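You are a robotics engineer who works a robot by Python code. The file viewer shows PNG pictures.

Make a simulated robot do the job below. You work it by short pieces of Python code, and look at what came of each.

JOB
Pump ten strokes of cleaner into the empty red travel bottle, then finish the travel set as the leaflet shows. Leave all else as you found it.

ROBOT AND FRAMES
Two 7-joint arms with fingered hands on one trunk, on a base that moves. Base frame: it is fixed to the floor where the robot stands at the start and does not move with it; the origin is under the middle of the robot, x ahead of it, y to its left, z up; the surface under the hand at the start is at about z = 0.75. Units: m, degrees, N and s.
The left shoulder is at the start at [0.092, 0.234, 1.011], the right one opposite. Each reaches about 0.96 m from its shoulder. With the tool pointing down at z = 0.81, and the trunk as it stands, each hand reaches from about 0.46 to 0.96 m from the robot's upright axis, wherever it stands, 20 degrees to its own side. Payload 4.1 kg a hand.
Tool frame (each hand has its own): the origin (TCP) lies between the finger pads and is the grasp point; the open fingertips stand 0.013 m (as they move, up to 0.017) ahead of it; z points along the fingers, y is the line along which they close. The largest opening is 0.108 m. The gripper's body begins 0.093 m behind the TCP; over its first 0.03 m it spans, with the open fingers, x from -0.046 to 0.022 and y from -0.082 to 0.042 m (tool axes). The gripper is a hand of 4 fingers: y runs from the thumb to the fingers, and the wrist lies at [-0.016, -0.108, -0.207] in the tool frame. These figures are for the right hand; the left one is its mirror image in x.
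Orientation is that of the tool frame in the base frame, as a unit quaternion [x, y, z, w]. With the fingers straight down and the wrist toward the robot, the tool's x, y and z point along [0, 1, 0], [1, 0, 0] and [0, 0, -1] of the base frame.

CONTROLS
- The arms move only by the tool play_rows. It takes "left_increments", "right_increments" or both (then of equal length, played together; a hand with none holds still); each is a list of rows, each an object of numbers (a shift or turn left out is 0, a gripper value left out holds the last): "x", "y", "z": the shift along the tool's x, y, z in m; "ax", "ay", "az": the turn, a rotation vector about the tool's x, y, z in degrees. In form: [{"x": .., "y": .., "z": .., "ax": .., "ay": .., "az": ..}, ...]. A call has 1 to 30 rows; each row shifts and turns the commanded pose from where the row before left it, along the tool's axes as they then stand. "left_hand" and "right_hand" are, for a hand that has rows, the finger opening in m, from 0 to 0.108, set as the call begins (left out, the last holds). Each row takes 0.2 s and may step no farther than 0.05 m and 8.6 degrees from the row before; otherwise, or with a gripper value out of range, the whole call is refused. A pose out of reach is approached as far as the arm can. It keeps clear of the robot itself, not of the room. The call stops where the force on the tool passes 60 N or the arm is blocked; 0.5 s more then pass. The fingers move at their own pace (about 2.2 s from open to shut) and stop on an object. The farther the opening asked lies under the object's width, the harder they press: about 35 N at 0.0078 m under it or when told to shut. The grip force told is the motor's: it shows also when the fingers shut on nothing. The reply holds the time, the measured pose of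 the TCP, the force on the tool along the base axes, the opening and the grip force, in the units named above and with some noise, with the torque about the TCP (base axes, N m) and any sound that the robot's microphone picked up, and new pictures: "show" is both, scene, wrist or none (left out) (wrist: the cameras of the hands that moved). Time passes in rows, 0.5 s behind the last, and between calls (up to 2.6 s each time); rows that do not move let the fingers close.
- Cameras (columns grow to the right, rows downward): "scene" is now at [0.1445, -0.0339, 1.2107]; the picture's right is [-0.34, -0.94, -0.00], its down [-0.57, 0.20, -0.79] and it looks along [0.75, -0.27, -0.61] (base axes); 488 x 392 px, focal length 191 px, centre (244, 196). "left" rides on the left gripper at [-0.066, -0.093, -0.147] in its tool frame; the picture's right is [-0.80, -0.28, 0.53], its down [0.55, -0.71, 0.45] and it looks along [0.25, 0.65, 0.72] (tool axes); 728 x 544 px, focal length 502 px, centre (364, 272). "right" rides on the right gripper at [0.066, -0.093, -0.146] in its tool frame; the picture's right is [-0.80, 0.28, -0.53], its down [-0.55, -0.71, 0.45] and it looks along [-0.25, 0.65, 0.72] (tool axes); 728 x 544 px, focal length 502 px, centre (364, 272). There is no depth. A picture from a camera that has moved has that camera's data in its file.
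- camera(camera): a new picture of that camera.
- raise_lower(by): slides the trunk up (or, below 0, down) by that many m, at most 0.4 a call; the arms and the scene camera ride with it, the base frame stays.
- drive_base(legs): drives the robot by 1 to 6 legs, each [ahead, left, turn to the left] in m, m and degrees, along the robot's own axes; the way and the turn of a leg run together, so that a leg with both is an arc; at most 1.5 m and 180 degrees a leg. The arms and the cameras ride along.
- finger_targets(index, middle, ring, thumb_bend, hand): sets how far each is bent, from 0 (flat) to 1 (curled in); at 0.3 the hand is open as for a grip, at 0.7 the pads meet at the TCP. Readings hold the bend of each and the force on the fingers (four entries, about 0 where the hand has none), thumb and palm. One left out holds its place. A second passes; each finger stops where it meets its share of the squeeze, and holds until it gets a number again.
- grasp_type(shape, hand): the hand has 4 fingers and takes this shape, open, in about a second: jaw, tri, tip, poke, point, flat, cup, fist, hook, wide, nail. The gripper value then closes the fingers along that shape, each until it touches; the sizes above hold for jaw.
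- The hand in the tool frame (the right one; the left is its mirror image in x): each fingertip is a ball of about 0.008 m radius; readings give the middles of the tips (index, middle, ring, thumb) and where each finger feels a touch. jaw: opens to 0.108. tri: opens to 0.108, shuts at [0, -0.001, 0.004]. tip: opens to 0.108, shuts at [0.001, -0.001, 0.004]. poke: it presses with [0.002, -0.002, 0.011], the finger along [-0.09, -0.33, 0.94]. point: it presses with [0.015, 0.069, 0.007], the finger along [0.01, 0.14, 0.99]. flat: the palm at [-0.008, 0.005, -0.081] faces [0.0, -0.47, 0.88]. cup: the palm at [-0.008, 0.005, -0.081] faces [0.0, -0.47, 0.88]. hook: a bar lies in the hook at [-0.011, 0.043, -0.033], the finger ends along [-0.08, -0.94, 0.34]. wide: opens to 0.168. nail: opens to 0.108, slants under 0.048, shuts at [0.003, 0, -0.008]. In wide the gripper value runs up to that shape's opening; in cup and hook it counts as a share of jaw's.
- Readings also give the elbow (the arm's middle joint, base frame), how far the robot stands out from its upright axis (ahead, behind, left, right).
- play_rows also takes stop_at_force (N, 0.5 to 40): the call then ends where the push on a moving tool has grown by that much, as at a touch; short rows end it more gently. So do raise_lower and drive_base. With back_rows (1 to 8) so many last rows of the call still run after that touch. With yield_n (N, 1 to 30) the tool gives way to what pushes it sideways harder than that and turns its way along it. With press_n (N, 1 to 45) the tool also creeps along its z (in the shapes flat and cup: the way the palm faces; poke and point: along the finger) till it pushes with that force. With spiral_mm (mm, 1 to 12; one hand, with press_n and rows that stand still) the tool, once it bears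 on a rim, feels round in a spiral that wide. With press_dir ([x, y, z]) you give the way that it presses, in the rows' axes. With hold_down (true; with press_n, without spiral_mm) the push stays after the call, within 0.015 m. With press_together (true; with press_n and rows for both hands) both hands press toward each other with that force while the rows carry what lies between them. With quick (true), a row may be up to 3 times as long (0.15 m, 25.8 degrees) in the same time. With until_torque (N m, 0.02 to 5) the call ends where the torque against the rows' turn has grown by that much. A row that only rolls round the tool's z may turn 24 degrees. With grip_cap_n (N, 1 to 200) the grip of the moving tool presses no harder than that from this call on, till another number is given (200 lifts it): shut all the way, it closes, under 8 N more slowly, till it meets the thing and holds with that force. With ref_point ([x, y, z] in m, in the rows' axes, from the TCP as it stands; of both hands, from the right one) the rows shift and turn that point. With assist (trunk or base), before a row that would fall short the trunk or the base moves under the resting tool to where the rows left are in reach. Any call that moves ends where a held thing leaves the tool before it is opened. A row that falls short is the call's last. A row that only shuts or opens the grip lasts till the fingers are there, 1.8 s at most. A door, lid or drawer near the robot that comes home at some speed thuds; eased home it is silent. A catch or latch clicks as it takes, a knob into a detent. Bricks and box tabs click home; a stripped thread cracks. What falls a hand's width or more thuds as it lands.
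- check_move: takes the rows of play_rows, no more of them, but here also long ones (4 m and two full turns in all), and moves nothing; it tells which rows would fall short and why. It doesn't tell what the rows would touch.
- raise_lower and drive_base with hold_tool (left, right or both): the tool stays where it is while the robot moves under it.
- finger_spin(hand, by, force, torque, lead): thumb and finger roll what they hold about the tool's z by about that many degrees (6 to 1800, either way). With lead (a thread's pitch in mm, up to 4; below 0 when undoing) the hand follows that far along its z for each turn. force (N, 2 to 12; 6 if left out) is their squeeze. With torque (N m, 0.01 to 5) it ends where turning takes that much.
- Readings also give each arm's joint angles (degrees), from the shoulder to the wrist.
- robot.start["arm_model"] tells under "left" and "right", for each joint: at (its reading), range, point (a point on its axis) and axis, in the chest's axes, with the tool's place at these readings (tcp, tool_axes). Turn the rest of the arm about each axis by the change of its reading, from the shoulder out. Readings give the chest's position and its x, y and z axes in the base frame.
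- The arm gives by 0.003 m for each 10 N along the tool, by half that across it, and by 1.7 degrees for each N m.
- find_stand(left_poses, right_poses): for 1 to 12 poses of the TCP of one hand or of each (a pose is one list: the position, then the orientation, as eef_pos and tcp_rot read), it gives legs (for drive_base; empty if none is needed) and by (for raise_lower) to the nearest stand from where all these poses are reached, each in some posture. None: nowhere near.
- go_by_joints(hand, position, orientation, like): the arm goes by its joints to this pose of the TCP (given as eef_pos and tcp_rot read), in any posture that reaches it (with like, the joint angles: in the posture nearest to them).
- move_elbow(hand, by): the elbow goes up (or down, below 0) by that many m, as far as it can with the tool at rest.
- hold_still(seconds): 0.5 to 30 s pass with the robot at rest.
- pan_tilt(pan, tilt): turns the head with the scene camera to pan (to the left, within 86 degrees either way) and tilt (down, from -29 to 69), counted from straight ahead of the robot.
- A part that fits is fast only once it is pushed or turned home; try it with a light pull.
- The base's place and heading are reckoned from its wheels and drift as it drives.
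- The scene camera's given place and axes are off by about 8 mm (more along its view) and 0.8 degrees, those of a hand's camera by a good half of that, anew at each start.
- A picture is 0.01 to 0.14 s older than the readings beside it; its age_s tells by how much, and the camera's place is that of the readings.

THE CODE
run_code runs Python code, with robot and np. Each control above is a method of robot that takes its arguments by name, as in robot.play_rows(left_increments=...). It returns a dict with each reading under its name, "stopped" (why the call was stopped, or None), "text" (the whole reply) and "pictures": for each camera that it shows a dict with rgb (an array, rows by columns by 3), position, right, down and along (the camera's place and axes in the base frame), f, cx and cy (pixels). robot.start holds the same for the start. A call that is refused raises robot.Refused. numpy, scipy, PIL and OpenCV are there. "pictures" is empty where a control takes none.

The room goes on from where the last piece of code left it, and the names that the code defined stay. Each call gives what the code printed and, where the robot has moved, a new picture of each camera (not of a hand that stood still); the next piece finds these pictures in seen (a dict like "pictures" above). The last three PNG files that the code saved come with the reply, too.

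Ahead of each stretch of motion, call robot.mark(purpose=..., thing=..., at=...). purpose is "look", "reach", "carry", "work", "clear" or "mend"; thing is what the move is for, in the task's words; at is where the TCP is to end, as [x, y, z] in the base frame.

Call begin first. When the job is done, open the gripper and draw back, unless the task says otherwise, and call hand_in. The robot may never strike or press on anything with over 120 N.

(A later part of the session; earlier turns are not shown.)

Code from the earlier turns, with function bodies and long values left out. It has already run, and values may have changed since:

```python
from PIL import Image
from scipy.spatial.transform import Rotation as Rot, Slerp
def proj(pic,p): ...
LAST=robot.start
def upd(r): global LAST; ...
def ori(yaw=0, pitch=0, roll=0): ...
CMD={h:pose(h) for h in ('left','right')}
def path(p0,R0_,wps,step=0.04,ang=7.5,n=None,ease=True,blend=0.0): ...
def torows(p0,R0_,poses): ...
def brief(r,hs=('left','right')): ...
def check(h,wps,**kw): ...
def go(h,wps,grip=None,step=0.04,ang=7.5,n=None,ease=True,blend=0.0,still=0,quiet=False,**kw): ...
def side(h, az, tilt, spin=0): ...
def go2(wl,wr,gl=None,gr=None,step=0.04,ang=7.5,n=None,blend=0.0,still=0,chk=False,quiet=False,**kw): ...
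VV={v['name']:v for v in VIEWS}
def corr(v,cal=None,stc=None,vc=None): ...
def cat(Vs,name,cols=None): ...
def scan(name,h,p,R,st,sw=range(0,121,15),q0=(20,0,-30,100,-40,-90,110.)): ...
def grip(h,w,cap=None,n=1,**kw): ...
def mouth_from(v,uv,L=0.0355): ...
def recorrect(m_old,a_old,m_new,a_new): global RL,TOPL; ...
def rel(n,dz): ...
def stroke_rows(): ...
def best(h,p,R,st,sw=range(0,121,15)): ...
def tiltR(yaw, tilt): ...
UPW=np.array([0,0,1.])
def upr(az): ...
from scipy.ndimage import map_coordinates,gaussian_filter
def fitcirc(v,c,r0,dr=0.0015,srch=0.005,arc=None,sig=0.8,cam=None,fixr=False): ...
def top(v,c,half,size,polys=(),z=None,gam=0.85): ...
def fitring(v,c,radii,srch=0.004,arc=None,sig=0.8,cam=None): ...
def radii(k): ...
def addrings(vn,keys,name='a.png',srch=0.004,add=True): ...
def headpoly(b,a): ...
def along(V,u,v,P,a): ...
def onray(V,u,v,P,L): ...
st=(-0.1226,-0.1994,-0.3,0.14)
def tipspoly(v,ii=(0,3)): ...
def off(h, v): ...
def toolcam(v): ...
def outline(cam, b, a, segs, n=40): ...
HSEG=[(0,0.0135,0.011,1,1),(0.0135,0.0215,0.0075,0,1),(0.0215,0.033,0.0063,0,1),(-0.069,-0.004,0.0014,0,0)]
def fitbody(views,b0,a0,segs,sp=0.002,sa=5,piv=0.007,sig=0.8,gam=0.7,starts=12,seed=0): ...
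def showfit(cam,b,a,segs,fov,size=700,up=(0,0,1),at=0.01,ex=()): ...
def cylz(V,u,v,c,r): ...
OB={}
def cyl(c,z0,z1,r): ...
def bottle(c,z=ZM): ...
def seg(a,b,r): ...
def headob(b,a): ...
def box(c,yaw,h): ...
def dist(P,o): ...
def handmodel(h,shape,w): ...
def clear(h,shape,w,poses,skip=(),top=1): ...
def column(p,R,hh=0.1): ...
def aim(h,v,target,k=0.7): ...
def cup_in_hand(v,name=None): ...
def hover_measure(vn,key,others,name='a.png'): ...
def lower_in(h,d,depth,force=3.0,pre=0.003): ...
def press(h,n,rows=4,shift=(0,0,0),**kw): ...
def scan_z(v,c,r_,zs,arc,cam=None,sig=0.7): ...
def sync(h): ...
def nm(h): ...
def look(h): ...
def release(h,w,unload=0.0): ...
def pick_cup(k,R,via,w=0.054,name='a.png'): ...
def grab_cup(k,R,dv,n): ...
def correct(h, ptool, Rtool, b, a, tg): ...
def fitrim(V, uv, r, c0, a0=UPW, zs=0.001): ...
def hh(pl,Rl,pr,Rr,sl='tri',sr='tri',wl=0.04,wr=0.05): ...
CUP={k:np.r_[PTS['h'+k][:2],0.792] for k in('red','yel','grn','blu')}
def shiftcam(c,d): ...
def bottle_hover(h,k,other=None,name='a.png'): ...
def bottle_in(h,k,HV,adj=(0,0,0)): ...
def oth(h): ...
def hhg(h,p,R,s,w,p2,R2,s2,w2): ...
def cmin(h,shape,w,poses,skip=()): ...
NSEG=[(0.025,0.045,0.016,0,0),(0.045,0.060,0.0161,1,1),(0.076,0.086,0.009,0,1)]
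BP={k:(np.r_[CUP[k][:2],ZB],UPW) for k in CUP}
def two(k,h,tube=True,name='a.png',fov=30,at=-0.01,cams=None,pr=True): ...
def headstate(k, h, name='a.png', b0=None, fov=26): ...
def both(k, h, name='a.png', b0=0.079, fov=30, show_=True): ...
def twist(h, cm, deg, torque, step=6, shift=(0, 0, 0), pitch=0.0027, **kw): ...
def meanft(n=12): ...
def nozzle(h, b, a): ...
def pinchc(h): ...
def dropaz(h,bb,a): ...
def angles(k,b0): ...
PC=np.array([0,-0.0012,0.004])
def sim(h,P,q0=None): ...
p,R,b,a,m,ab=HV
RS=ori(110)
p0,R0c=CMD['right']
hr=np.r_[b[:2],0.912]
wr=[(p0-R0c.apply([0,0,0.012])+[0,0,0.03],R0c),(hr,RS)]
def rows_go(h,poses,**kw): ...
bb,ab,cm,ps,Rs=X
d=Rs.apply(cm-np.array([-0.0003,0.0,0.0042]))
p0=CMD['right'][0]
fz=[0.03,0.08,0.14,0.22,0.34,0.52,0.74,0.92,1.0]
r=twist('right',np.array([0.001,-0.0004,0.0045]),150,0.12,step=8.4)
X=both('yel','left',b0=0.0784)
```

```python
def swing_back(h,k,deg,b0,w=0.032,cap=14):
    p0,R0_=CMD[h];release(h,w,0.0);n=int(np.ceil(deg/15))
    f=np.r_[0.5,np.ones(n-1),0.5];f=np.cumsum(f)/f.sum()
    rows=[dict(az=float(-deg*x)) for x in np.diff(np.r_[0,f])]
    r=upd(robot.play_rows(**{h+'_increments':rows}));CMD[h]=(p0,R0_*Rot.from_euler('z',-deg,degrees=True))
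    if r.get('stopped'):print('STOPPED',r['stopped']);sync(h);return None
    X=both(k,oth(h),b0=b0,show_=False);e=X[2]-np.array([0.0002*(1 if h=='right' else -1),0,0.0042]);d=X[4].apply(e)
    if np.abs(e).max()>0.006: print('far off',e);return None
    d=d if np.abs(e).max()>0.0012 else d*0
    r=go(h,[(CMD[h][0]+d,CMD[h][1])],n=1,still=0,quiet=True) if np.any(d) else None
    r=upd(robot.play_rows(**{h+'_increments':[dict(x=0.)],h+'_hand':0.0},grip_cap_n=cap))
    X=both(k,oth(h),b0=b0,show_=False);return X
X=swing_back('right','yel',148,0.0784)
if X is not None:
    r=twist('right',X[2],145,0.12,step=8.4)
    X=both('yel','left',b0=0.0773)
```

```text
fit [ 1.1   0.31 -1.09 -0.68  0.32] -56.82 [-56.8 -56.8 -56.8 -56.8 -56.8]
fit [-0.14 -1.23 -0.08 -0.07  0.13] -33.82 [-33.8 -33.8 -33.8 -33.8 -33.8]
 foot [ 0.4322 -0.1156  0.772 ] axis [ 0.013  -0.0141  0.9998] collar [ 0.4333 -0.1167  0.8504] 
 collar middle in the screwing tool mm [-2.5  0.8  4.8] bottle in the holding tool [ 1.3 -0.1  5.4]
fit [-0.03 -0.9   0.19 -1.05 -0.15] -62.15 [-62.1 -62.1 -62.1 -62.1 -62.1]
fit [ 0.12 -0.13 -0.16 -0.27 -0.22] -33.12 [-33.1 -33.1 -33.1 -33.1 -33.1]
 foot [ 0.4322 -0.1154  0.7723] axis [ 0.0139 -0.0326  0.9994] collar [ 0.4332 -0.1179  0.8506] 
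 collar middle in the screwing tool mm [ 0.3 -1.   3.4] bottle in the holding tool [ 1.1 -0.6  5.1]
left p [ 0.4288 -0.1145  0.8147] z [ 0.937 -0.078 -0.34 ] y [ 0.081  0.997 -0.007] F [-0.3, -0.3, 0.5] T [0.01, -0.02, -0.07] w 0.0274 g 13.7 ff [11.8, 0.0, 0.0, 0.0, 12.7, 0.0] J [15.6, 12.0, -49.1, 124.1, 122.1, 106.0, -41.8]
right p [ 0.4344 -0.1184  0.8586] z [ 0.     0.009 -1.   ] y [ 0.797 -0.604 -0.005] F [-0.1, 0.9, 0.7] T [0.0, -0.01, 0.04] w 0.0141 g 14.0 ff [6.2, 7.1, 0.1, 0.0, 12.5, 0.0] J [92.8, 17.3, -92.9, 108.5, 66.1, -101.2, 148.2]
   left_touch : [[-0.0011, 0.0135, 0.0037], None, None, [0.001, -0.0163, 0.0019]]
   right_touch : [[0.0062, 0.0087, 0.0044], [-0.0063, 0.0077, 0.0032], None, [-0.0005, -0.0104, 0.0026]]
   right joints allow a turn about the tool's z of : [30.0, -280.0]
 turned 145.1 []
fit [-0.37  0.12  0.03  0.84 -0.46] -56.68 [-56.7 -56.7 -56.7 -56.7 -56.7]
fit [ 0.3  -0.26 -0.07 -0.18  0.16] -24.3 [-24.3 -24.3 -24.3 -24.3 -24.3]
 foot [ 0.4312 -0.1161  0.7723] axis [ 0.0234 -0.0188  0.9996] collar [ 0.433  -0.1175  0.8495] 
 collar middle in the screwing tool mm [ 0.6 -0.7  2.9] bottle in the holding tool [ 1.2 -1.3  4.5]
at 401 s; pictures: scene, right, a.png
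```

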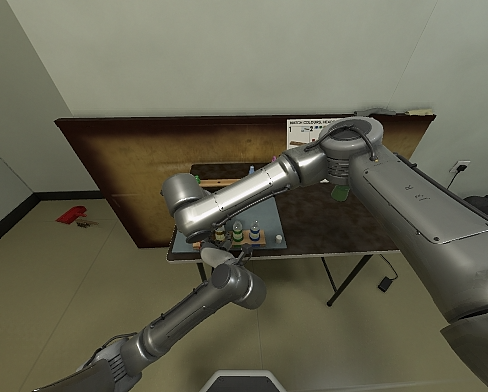

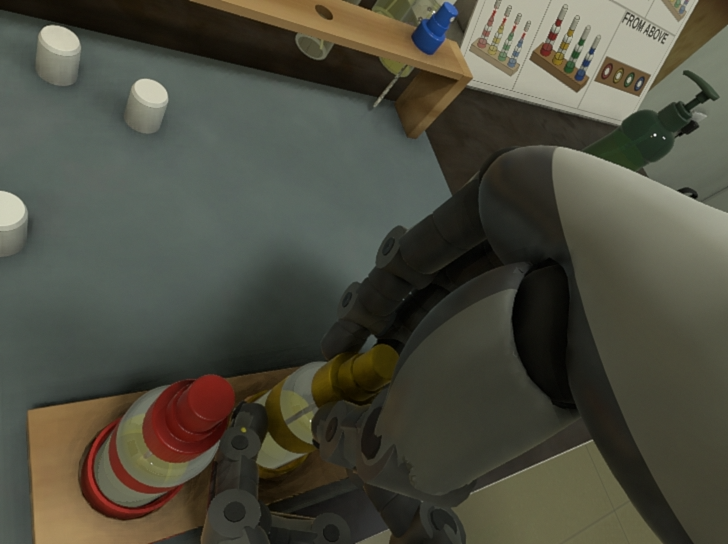

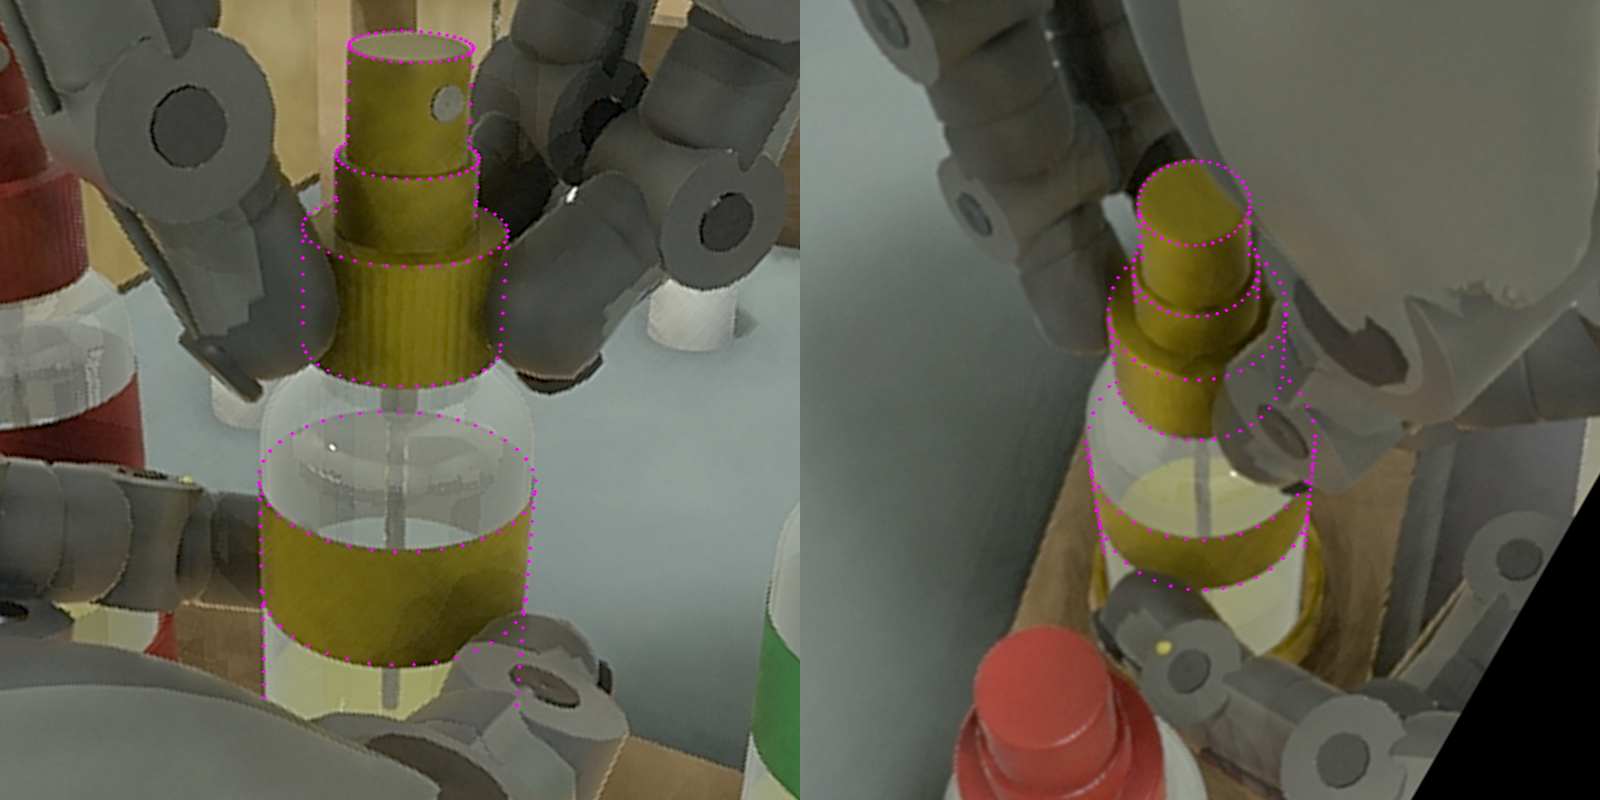

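```python
X=swing_back('right','yel',150,0.0773)
if X is not None:
    r=twist('right',X[2],153,0.13,step=8.5)
    X=both('yel','left',b0=0.0761)
```

```text
fit [ 0.02  1.14 -0.36  0.62  0.35] -65.74 [-65.7 -65.7 -65.7 -65.7 -65.7]
fit [ 0.02  0.05  0.08 -0.05  0.03] -36.87 [-36.9 -36.9 -36.9 -36.9 -36.9]
 foot [ 0.4315 -0.1156  0.7719] axis [ 0.0183 -0.0074  0.9998] collar [ 0.433  -0.1162  0.8492] 
 collar middle in the screwing tool mm [-0.2  2.5  4.4] bottle in the holding tool [ 1.6 -0.3  5. ]
fit [ 1.08  0.08 -0.5  -0.   -0.35] -56.14 [-56.1 -56.1 -56.1 -56.1 -56.1]
fit [-0.06 -1.07 -0.16 -0.25 -0.04] -31.03 [-31. -31. -31. -31. -31.]
 foot [ 0.4323 -0.1155  0.7714] axis [ 0.0244 -0.008   0.9997] collar [ 0.4341 -0.1162  0.8487] 
 collar middle in the screwing tool mm [-0.  -0.7  3.3] bottle in the holding tool [ 1.7 -0.1  5.9]
left p [ 0.4289 -0.1145  0.8149] z [ 0.937 -0.078 -0.34 ] y [ 0.081  0.997 -0.007] F [1.4, -0.3, 0.1] T [0.0, -0.04, -0.03] w 0.0277 g 14.2 ff [12.6, 0.0, 0.0, 0.0, 12.6, 0.1] J [15.7, 12.0, -49.0, 124.4, 122.1, 106.2, -42.2]
right p [ 0.4346 -0.1179  0.8569] z [-0.001  0.002 -1.   ] y [ 0.764 -0.645 -0.002] F [-0.4, 0.2, -0.1] T [0.05, 0.04, 0.05] w 0.0108 g 13.9 ff [8.1, 6.6, 0.0, 0.0, 13.7, 0.0] J [97.4, 16.2, -96.5, 107.2, 71.2, -97.7, 152.1]
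   left_touch : [[0.0001, 0.0147, 0.004], None, None, [0.0008, -0.016, 0.0029]]
   right_touch : [[0.0078, 0.0081, 0.005], [-0.0075, 0.0081, 0.0045], None, [0.0004, -0.0111, 0.0039]]
   right joints allow a turn about the tool's z of : [30.0, -280.0]
 turned 153.2 []
fit [-0.57 -0.5   0.76  0.78 -1.02] -55.27 [-55.3 -55.3 -55.3 -55.3 -55.3]
fit [ 0.1  -0.26  0.01 -0.09 -0.05] -23.41 [-23.4 -23.4 -23.4 -23.4 -23.4]
 foot [ 0.4305 -0.1167  0.7722] axis [0.0433 0.0038 0.9991] collar [ 0.4338 -0.1164  0.8482] 
 collar middle in the screwing tool mm [ 0.3 -1.   2.7] bottle in the holding tool [ 1.4 -1.   4.6]
at 412 s; pictures: scene, right, a.png
```

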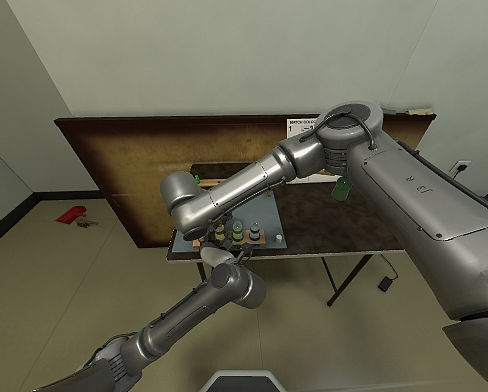

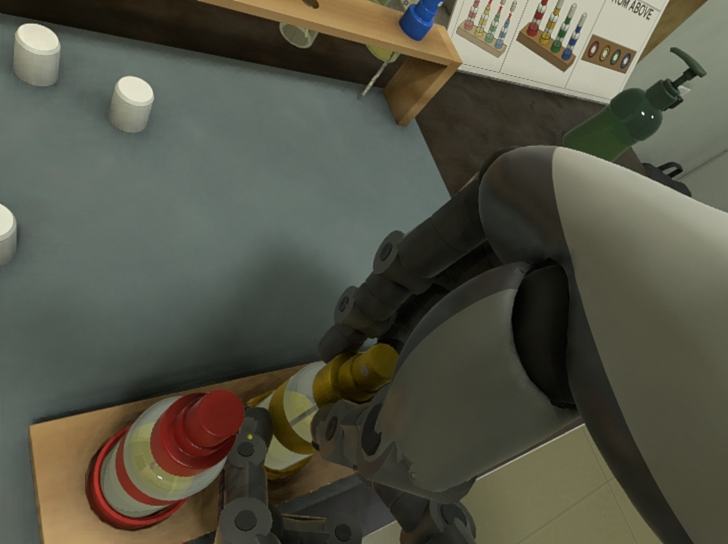

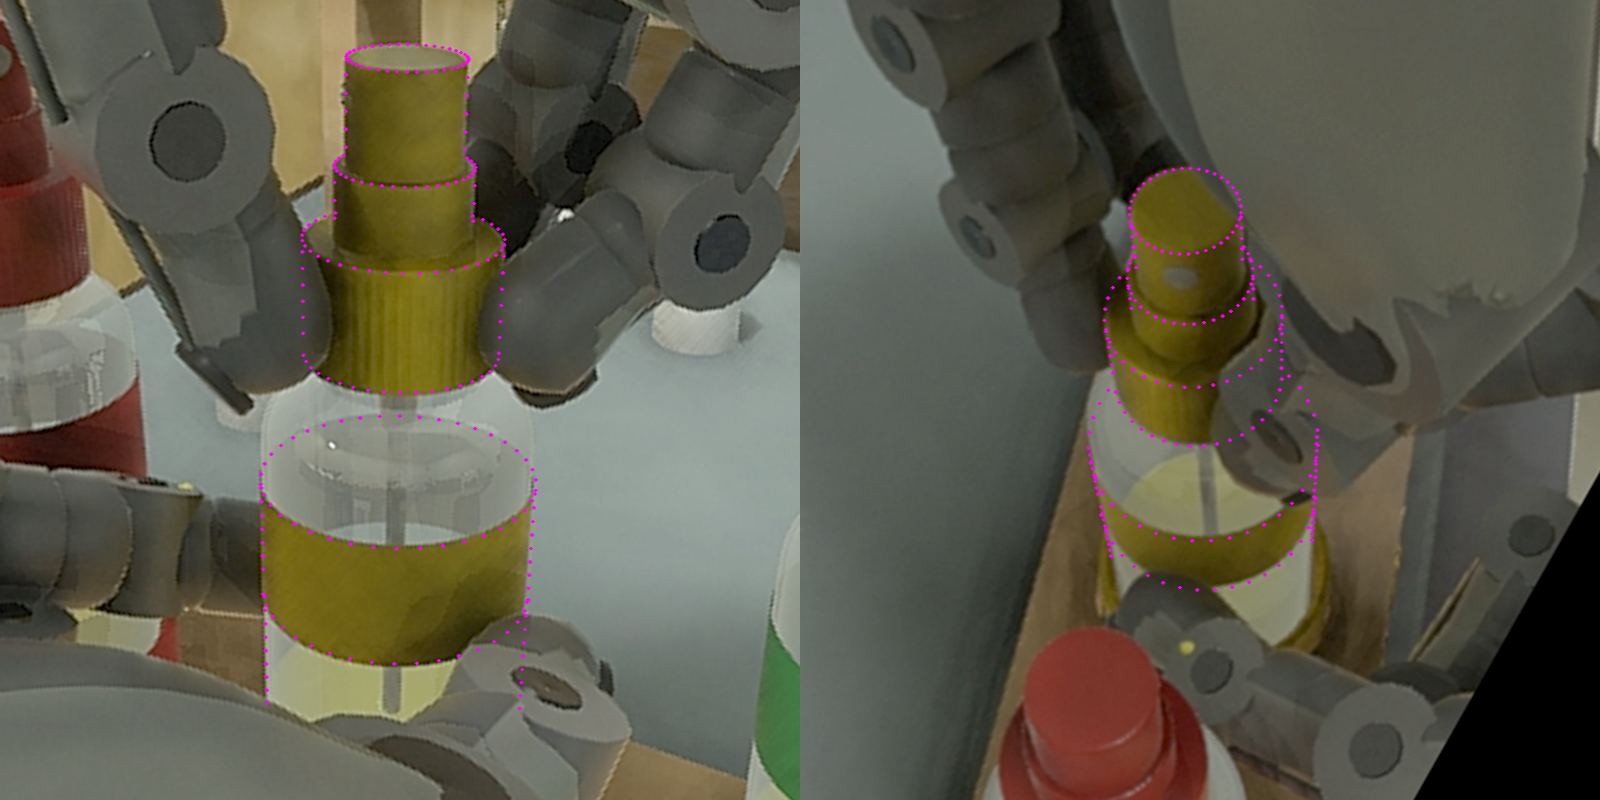

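```python
X=swing_back('right','yel',153,0.0761,cap=24)
if X is not None:
    grip('left',0.0,cap=24,n=1)
    r=twist('right',X[2],153,0.14,step=7)
    X=both('yel','left',b0=0.0752)
```

```text
fit [ 0.37  0.45 -1.55 -1.08  0.87] -57.43 [-57.4 -57.4 -57.4 -57.4 -57.4]
fit [ 0.15 -0.46  0.08  0.23  0.36] -35.89 [-35.9 -35.9 -35.9 -35.9 -35.9]
 foot [ 0.4319 -0.1152  0.7706] axis [ 0.0265 -0.0136  0.9996] collar [ 0.4339 -0.1163  0.8467] 
 collar middle in the screwing tool mm [-0.1  2.   4.2] bottle in the holding tool [2.1 0.3 6.4]
fit [-0.3  -1.53  0.96 -1.73  0.29] -60.32 [-60.3 -60.3 -60.3 -60.3 -60.3]
fit [ 0.06 -0.3  -0.17  0.12 -0.3 ] -32.96 [-33. -33. -33. -33. -33.]
 foot [ 0.4321 -0.115   0.7716] axis [ 0.0187 -0.0433  0.9989] collar [ 0.4335 -0.1183  0.8476] 
 collar middle in the screwing tool mm [ 0.4 -2.3  3.6] bottle in the holding tool [ 1.  -0.5  5.8]
left p [ 0.4274 -0.1152  0.8144] z [ 0.937 -0.078 -0.34 ] y [ 0.081  0.997 -0.007] F [0.4, 0.1, -0.9] T [-0.01, 0.0, -0.03] w 0.0249 g 23.9 ff [21.5, 0.1, 0.1, 0.0, 21.7, 0.1] J [15.6, 12.1, -49.1, 124.2, 122.0, 106.0, -41.9]
   left_mean force : [0.23, 0.23, 0.13]
   left_touch : [[-0.0001, 0.0142, 0.0041], None, None, [0.0012, -0.0161, 0.0029]]
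   right_mean force : [0.16, -0.05, 0.3]
   right_touch : [[0.0068, 0.0081, 0.0036], [-0.0069, 0.0078, 0.0039], None, [0.0004, -0.0123, 0.0032]]
   left joints allow a turn about the tool's z of : [210.0, -60.0]
   tips [[0.0001, 0.0187, 0.0043], [0.0089, -0.0034, -0.0623], [0.0274, -0.0039, -0.0708], [0.0007, -0.0219, 0.003]]
STOPPED: stopped in row 16 (right hand): the torque grew by the amount asked; the commanded pose is now the measured one
left p [ 0.4279 -0.1153  0.8142] z [ 0.935 -0.084 -0.344] y [ 0.088  0.996 -0.004] F [0.3, 0.0, 0.8] T [-0.04, 0.02, -0.18] w 0.0245 g 24.2 ff [22.3, 0.1, 0.0, 0.1, 21.9, 0.0] J [15.6, 12.4, -48.9, 124.5, 122.6, 105.7, -42.0]
right p [ 0.4356 -0.1197  0.8564] z [-0.004  0.011 -1.   ] y [ 0.973  0.229 -0.002] F [-1.4, -0.5, 0.7] T [0.06, 0.04, 0.18] w 0.0107 g 24.2 ff [17.0, 12.1, 0.0, 0.1, 22.4, 0.0] J [100.5, 29.0, -109.3, 119.1, 43.3, -63.8, 117.5]
   left_touch : [[0.0001, 0.0147, 0.004], None, None, [0.0008, -0.0159, 0.0033]]
   right_touch : [[0.0069, 0.0092, 0.0044], [-0.0065, 0.0063, 0.0032], None, [0.001, -0.0113, 0.0031]]
   right joints allow a turn about the tool's z of : [80.0, -230.0]
   stopped in row 16 (right hand) : the torque grew by the amount asked; the commanded pose is now the measured one
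 turned 99.8 []
fit [ 0.07  0.44  0.09  2.38 -1.5 ] -47.61 [-47.6 -47.6 -47.6 -47.4 -47.4]
fit [ 0.25 -0.55  0.06  0.23  0.4 ] -28.9 [-28.9 -28.9 -28.9 -28.9 -28.9]
 foot [ 0.4304 -0.1169  0.7717] axis [ 0.0486 -0.0044  0.9988] collar [ 0.434  -0.1172  0.8468] 
 collar middle in the screwing tool mm [ 1.6 -1.4  2.9] bottle in the holding tool [ 1.2 -0.7  4.7]
at 423 s; pictures: scene, right, left, a.png
```

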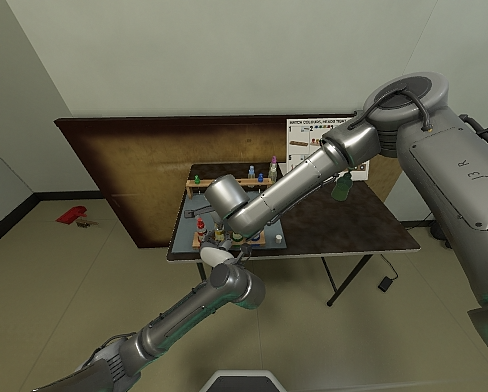

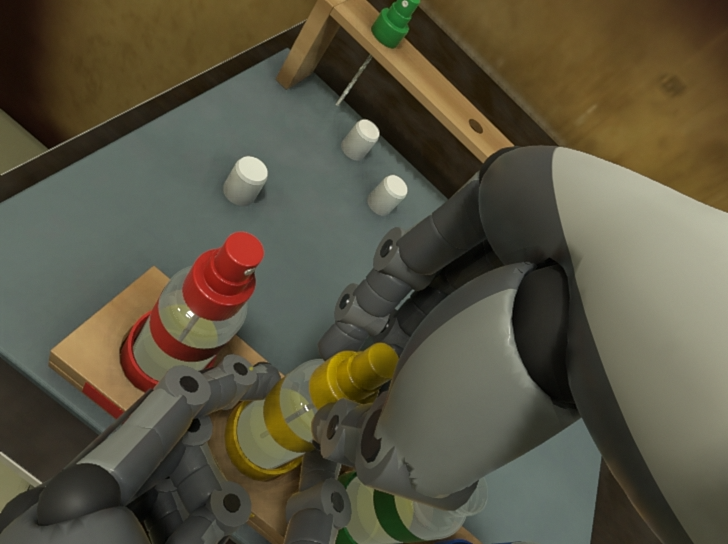

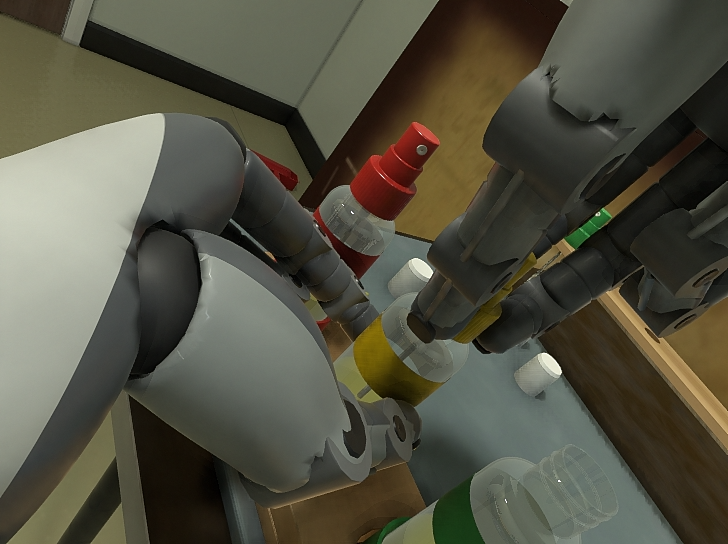

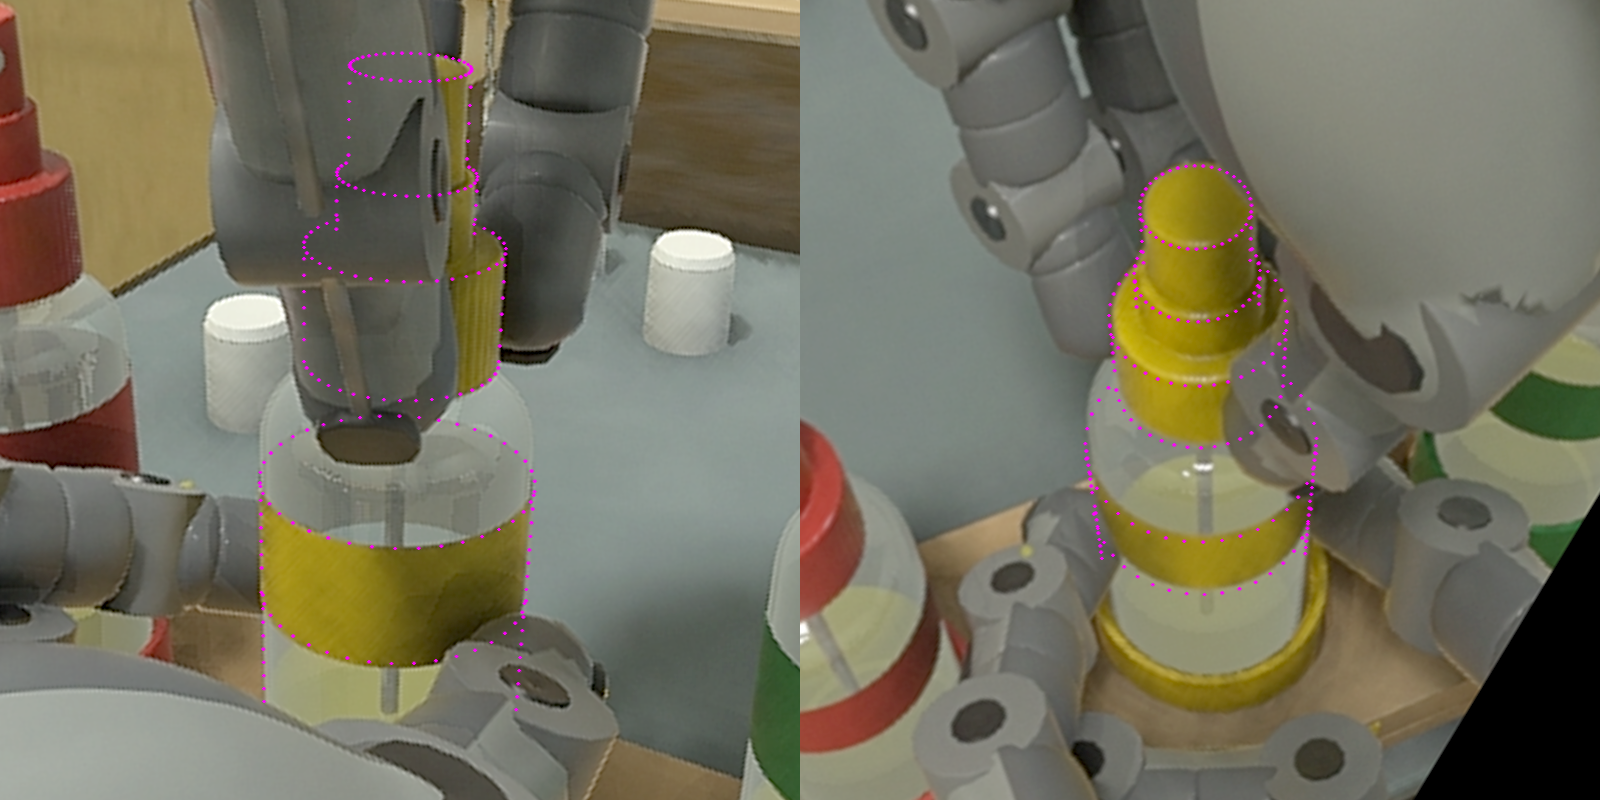

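```python
def knurl(n,bb,ab,b0,t0,t1):
    c=corr(VV[n],vc=np.zeros(6));e1=np.cross([0,1,0],ab);e1/=np.linalg.norm(e1);e2=np.cross(ab,e1);T=np.radians(np.arange(t0,t1,0.2));hs=np.arange(b0+0.012,b0+0.001,-0.0001)
    P=bb+hs[:,None,None]*ab+0.011*(np.cos(T)[:,None]*e1+np.sin(T)[:,None]*e2)[None];q=proj(c,P)-.5
    im=map_coordinates(c['rgb'].astype(float).sum(2),[q[...,1],q[...,0]],order=3);im=im-gaussian_filter(im,(1,25));return np.clip(128+im*6,0,255).astype(np.uint8)
n1=look('left');k1=knurl(n1,X[0],X[1],0.075,-130,-60)
r=twist('right',X[2],14,0.075,step=2.8)
X=both('yel','left',b0=0.075);n2=look('left');k2=knurl(n2,X[0],X[1],0.075,-130,-60)
Image.fromarray(np.vstack([k1,k2])).resize((1050,660)).save('b.png')
```

```text
STOPPED: stopped in row 4 (right hand): the torque grew by the amount asked; the commanded pose is now the measured one
left p [ 0.4278 -0.115   0.8142] z [ 0.935 -0.093 -0.341] y [ 0.097  0.995 -0.006] F [0.7, 0.8, -0.7] T [0.0, 0.04, -0.21] w 0.0246 g 24.2 ff [22.6, 0.1, 0.0, 0.0, 22.2, 0.0] J [15.5, 12.7, -48.8, 124.8, 123.1, 105.3, -42.1]
right p [ 0.4354 -0.1194  0.8565] z [-0.011  0.015 -1.   ] y [ 0.991  0.134 -0.009] F [-0.9, -0.6, 0.5] T [0.02, 0.02, 0.23] w 0.0106 g 24.3 ff [16.8, 10.4, 0.0, 0.0, 21.5, 0.0] J [100.3, 28.0, -108.1, 118.8, 45.9, -67.5, 121.1]
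   left_touch : [[-0.0001, 0.0148, 0.0045], None, None, [0.0018, -0.016, 0.0026]]
   right_touch : [[0.0071, 0.0088, 0.0034], [-0.0056, 0.0059, 0.0038], None, [0.0011, -0.0125, 0.0028]]
   right joints allow a turn about the tool's z of : [80.0, -230.0]
   stopped in row 4 (right hand) : the torque grew by the amount asked; the commanded pose is now the measured one
 turned 5.5 []
fit [-0.67 -0.53  1.15 -0.5  -0.15] -49.67 [-49.7 -49.7 -49.7 -49.7 -49.7]
fit [-0.12  0.07 -0.01  0.45  0.4 ] -27.13 [-27.1 -27.1 -27.1 -27.1 -27.1]
 foot [ 0.4296 -0.1169  0.7729] axis [ 0.0504 -0.0134  0.9986] collar [ 0.4334 -0.1179  0.8478] 
 collar middle in the screwing tool mm [ 1.7 -1.9  2.1] bottle in the holding tool [ 1.  -0.9  4.2]
at 425 s; pictures: scene, right, a.png, b.png
```

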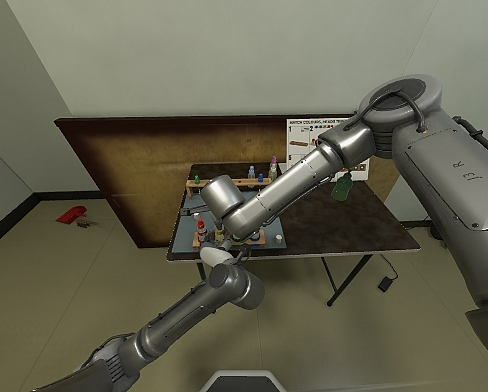

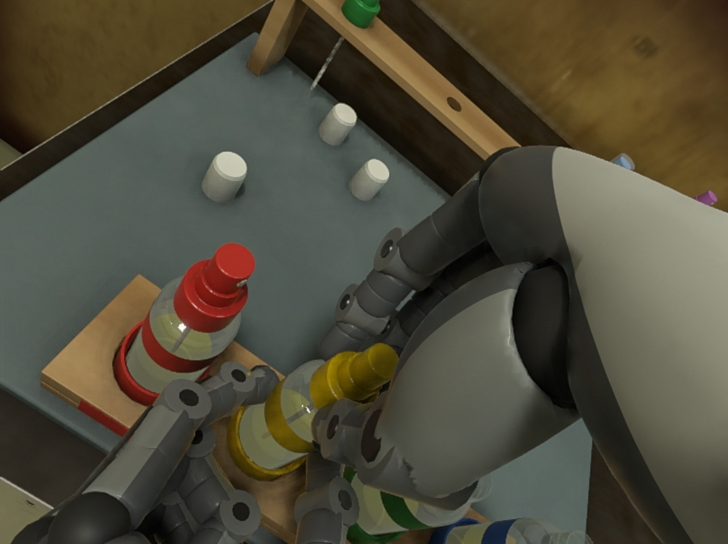

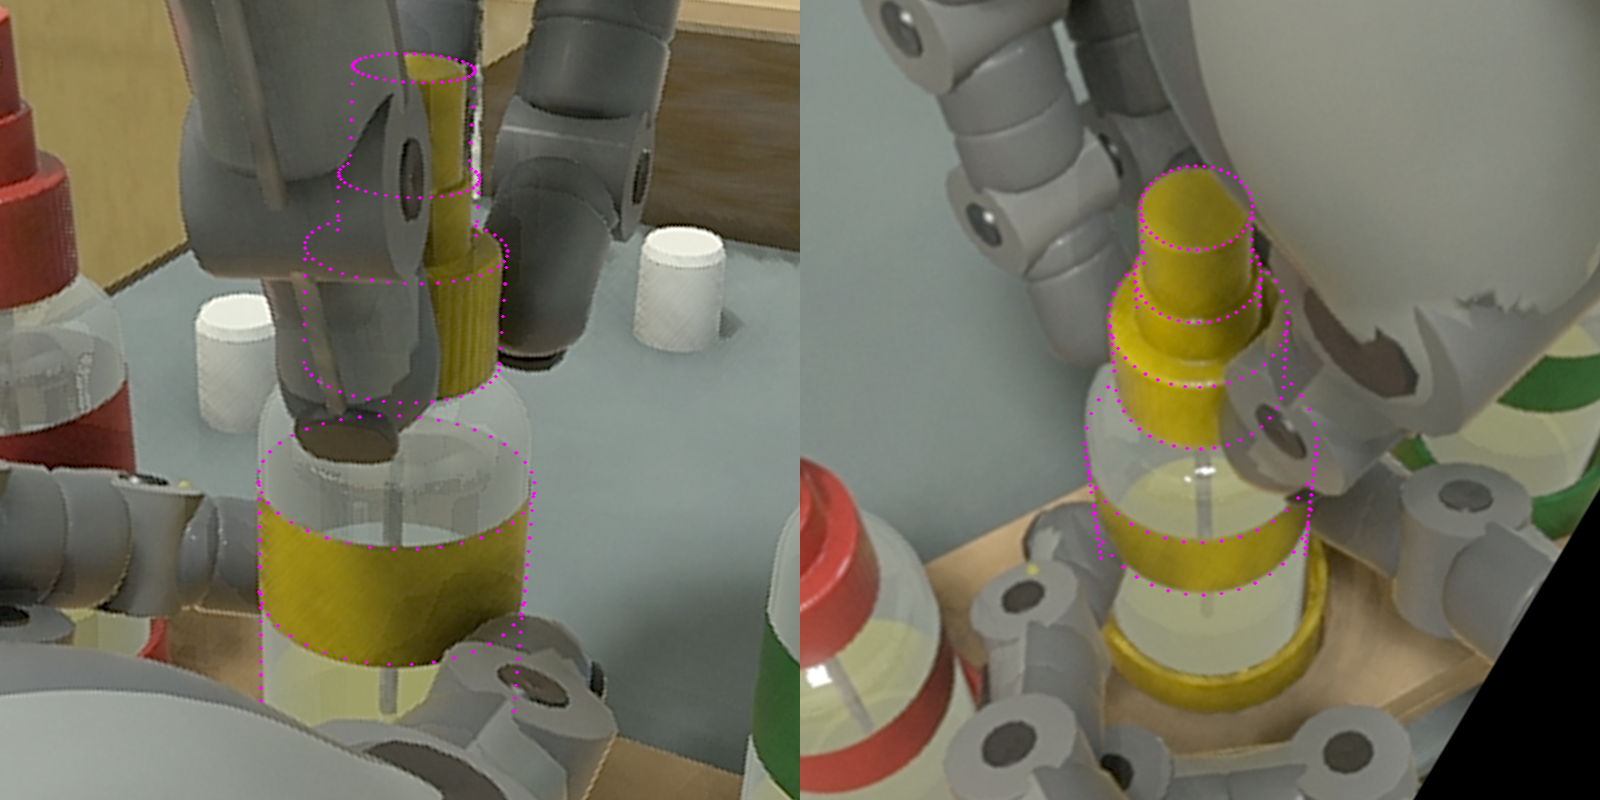

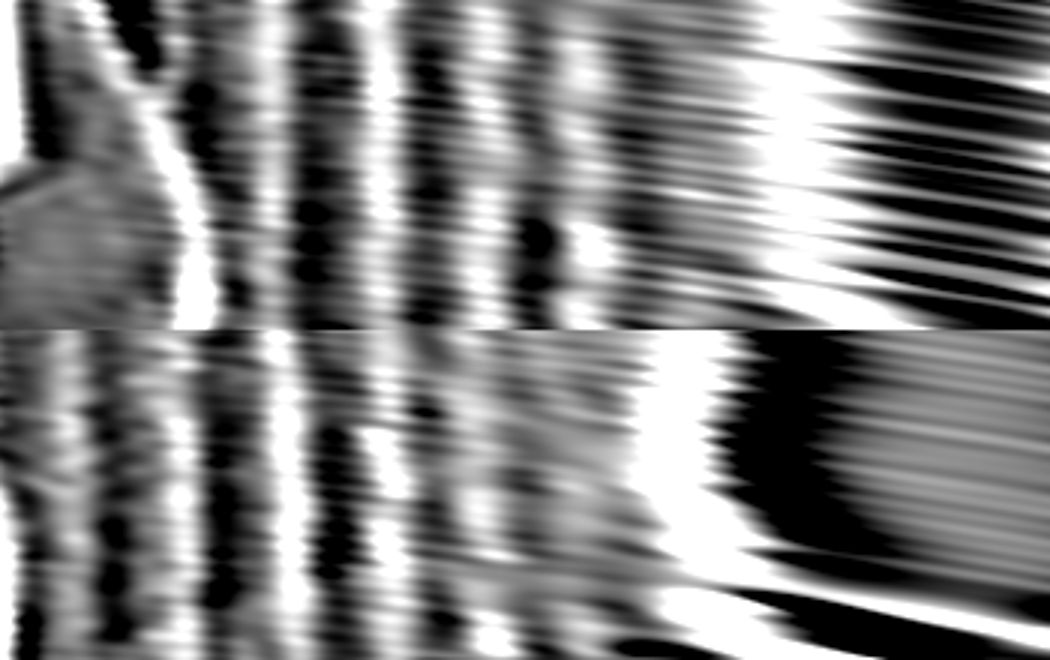

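```python
OB['Hyel']=[cyl(CUP['yel'],0.8468,0.8603,0.011),cyl(CUP['yel'],0.8468,0.8798,0.0075)]
pl0,Rl0=CMD['left'];pr0,Rr0=CMD['right']
for k in('grn','blu'):
  for az,tilt in((-4,70),(-10,70),(-10,62),(-4,76)):
    R_=side('left',az,tilt);t=np.r_[CUP[k][:2],0.8115]-R_.apply(PC)
    scan(f'{k}{az},{tilt}','left',t,R_,st,sw=range(-30,46,15),q0=LAST['left_joint angles'])
    w=[(pl0-Rl0.apply([0,0,0.04]),Rl0),(t-R_.apply([0,0,0.04]),R_),(t,R_)]
    print('    ',robot.check_move(left_increments=torows(pl0,Rl0,path(pl0,Rl0,w,step=0.02)))['text'].split('\n')[0][:260])
print(OB['Hgrn'],OB['Hblu'])
HG=np.array([0.6745,-0.002,0.8378]);HBl=np.array([0.6885,-0.2714,0.8378])
for nm_,hd in(('grn',HG),('blu',HBl)):
  for yaw in(0,23,45):
    t=hd+[0,0,0.011];w=[(pr0+[0,0,0.06],Rr0),(t+[0,0,0.055],ori(yaw)),(t,ori(yaw)),(t+[0,0,0.085],ori(yaw))]
    print(nm_,yaw,clear('right','tri',0.034,[(t,ori(yaw))],skip=('H'+nm_,),top=2),robot.check_move(right_increments=torows(pr0,Rr0,path(pr0,Rr0,w,step=0.03)))['text'].split('\n')[0][:260])
```

```text
grn-4,70     -30:-1(j2) -15:8(j2) 0:17(j2) 15:12(j6) 30:1(j6) 45:-9(j6)
     every row is in reach
grn-10,70    -30:1(j2) -15:10(j2) 0:19(j2) 15:18(j6) 30:7(j6) 45:-3(j6)
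     every row is in reach
grn-10,62    -30:-1(j2) -15:8(j2) 0:17(j2) 15:13(j6) 30:2(j6) 45:-7(j6)
     every row is in reach
grn-4,76     -30:1(j2) -15:10(j2) 0:18(j2) 15:15(j6) 30:4(j6) 45:-7(j6)
     every row is in reach
blu-4,70     -30:-4(j2) -15:4(j2) 0:11(j2) 15:9(j6) 30:-1(j6) 45:-11(j6)
     every row is in reach
blu-10,70    -30:-2(j2) -15:6(j2) 0:14(j2) 15:15(j6) 30:4(j6) 45:-5(j6)
     every row is in reach
blu-10,62    -30:-5(j2) -15:4(j2) 0:12(j2) 15:10(j6) 30:-0(j6) 45:-8(j6)
     every row is in reach
blu-4,76     -30:-3(j2) -15:5(j2) 0:12(j2) 15:12(j6) 30:1(j6) 45:-9(j6)
     every row is in reach
[('seg', array([ 0.6745, -0.002 ,  0.8431]), array([ 0.6745, -0.002 ,  0.8471]), 0.0115), ('seg', array([ 0.6745, -0.002 ,  0.8381]), array([ 0.6745, -0.002 ,  0.8661]), 0.0072), ('seg', array([ 0.6745, -0.002 ,  0.8381]), array([ 0.6745, -0.002 ,  0.7691]), 0.0015)] [('seg', array([ 0.6885, -0.2714,  0.8424]), array([ 0.6885, -0.2714,  0.8464]), 0.0115), ('seg', array([ 0.6885, -0.2714,  0.8374]), array([ 0.6885, -0.2714,  0.8654]), 0.0072), ('seg', array([ 0.6885, -0.2714,  0.8374]), array([ 0.6885, -0.2714,  0.7684]), 0.0015)]
grn 0 1.1:rack/middle 56.9:cap1/thumb every row is in reach
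grn 23 -0.6:rack/index 54.1:cap1/thumb every row is in reach
grn 45 -0.7:rack/index 52.9:cap1/thumb every row is in reach
blu 0 1.1:rack/middle 28.5:spray/index every row is in reach
blu 23 -0.6:rack/index 29.8:spray/index every row is in reach
blu 45 -0.7:rack/index 23.0:spray/ring every row is in reach
at 425 s; pictures: scene
```

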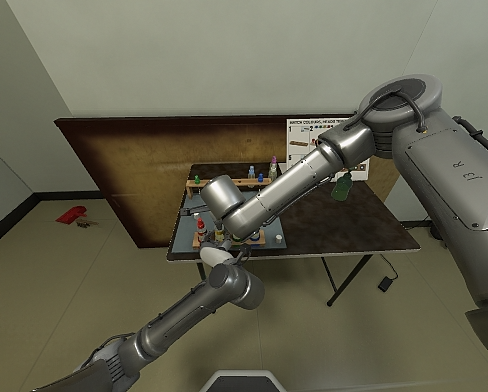

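```python
RH=side('left',-1,70);pH=np.r_[CUP['grn'][:2],0.811]+[0.0008,-0.0005,0]-RH.apply(PC)
wl=[(pl0-Rl0.apply([0,0,0.04]),Rl0),(pH-RH.apply([0,0,0.044]),RH),(pH-RH.apply([0,0,0.032]),RH)]
RG=ori(12);hg=np.r_[HG[:2],0.888]
wr=[(pr0+[0,0,0.045],Rr0),(hg+[-0.04,-0.02,0.018],RG),(hg,RG)]
print('L',clear('left','tip',0.04,path(pl0,Rl0,wl+[(pH,RH)],step=0.004,ang=3,blend=1),top=4));print('R',clear('right','tri',0.034,path(pr0,Rr0,wr,step=0.005,ang=3,blend=2),top=4))
r=go2(wl+[(pH,RH)],wr+[(np.r_[HG[:2],0.852],RG)],chk=True,blend=0.2,step=0.03)
if 'every row' in r['text']:
    robot.mark(purpose='clear',thing='yellow head',at=wr[0][0].tolist())
    r=upd(robot.play_rows(left_increments=[dict(x=0.)]*2,right_increments=[dict(x=0.)]*2,left_hand=0.039,right_hand=0.034))
    robot.mark(purpose='reach',thing='green head',at=np.r_[HG[:2],0.852].tolist())
    go2(wl,wr,blend=0.25,step=0.03,still=1)
    nl=look('left');nr=look('right');cl=corr(VV[nl],vc=np.zeros(6));cr=corr(VV[nr],vc=np.zeros(6))
    b,a=fitbody([cr],HG,UPW,HSEG[:3],sp=[0.002,0.002,0.0004],sa=1.2,piv=0.007);print(b,a,(b-HG)*1000)
    bb,ab=fitbody([cl],*BP['grn'],NSEG,sp=[0.0012,0.0012,0.0005],sa=1.2,piv=0.05);print(bb,ab)
    cat([showfit(cl,bb,ab,NSEG,50,800,at=0.06),showfit(cr,b,a,HSEG,30,800,at=0.005)],'a.png')
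```

```text
L 1.9:byel/thumb 3.3:bgrn/thumb 3.4:bred/index 8.5:bblu/thumb
R -0.9:Hyel/thumb 1.0:byel/thumb 11.4:Hgrn/index 37.6:bred/index
13 every row is in reach
left fingertips at the last pose, as now bent (base frame): [[0.435, -0.159, 0.814], [0.367, -0.178, 0.827], [0.354, -0.179, 0.813], [0.43, -0.199, 0.813]]
right fingertips at the last pose, as now bent (base frame): [[0.682, 0.009, 0.845], [0.683, -0.011, 0.844], [0.675, -0.032, 0.919], [0.656, -0.006, 0.846]]
left p [ 0.399  -0.1764  0.8254] z [ 0.94  -0.038 -0.338] y [ 0.037  0.999 -0.008] F [0.9, -0.3, 0.2] T [-0.01, 0.02, -0.01] w 0.0404 g 0.1 ff [0.0, 0.1, 0.0, 0.0, 0.1, 0.0] J [9.6, -1.7, -51.2, 120.8, 107.5, 103.6, -47.4]
right p [ 0.6709 -0.0033  0.8846] z [-0.013  0.019 -1.   ] y [ 0.978  0.208 -0.009] F [-0.6, 0.3, -0.4] T [0.0, -0.03, -0.01] w 0.0345 g 0.0 ff [0.1, 0.0, 0.0, 0.0, 0.0, 0.1] J [97.4, -0.8, -100.0, 42.7, 79.3, -49.3, 63.4]
   left joints allow a turn about the tool's z of : [180.0, -10.0]
   right joints allow a turn about the tool's z of : [10.0, -30.0]
   left err mm [-3.2  1.6  2.1] deg [-0.46 -0.21 -1.14]
   right err mm [-3.6 -1.3 -3.4] deg [1.06 0.76 0.02]
fit [-0.59 -0.65  0.07  0.38 -0.14] -28.63 [-28.6 -28.6 -28.6 -28.6 -28.6]
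[ 0.6739 -0.0027  0.8379] [0.0031 0.0064 1.    ] [-0.6069 -0.6943  0.0672]
fit [-0.84  0.03  0.23  0.13 -0.75] -27.74 [-27.7 -27.7 -27.7 -27.7 -27.7]
[ 0.4337 -0.1793  0.772 ] [0.0132 0.001  0.9999]
at 430 s; pictures: scene, right, left, a.png
```

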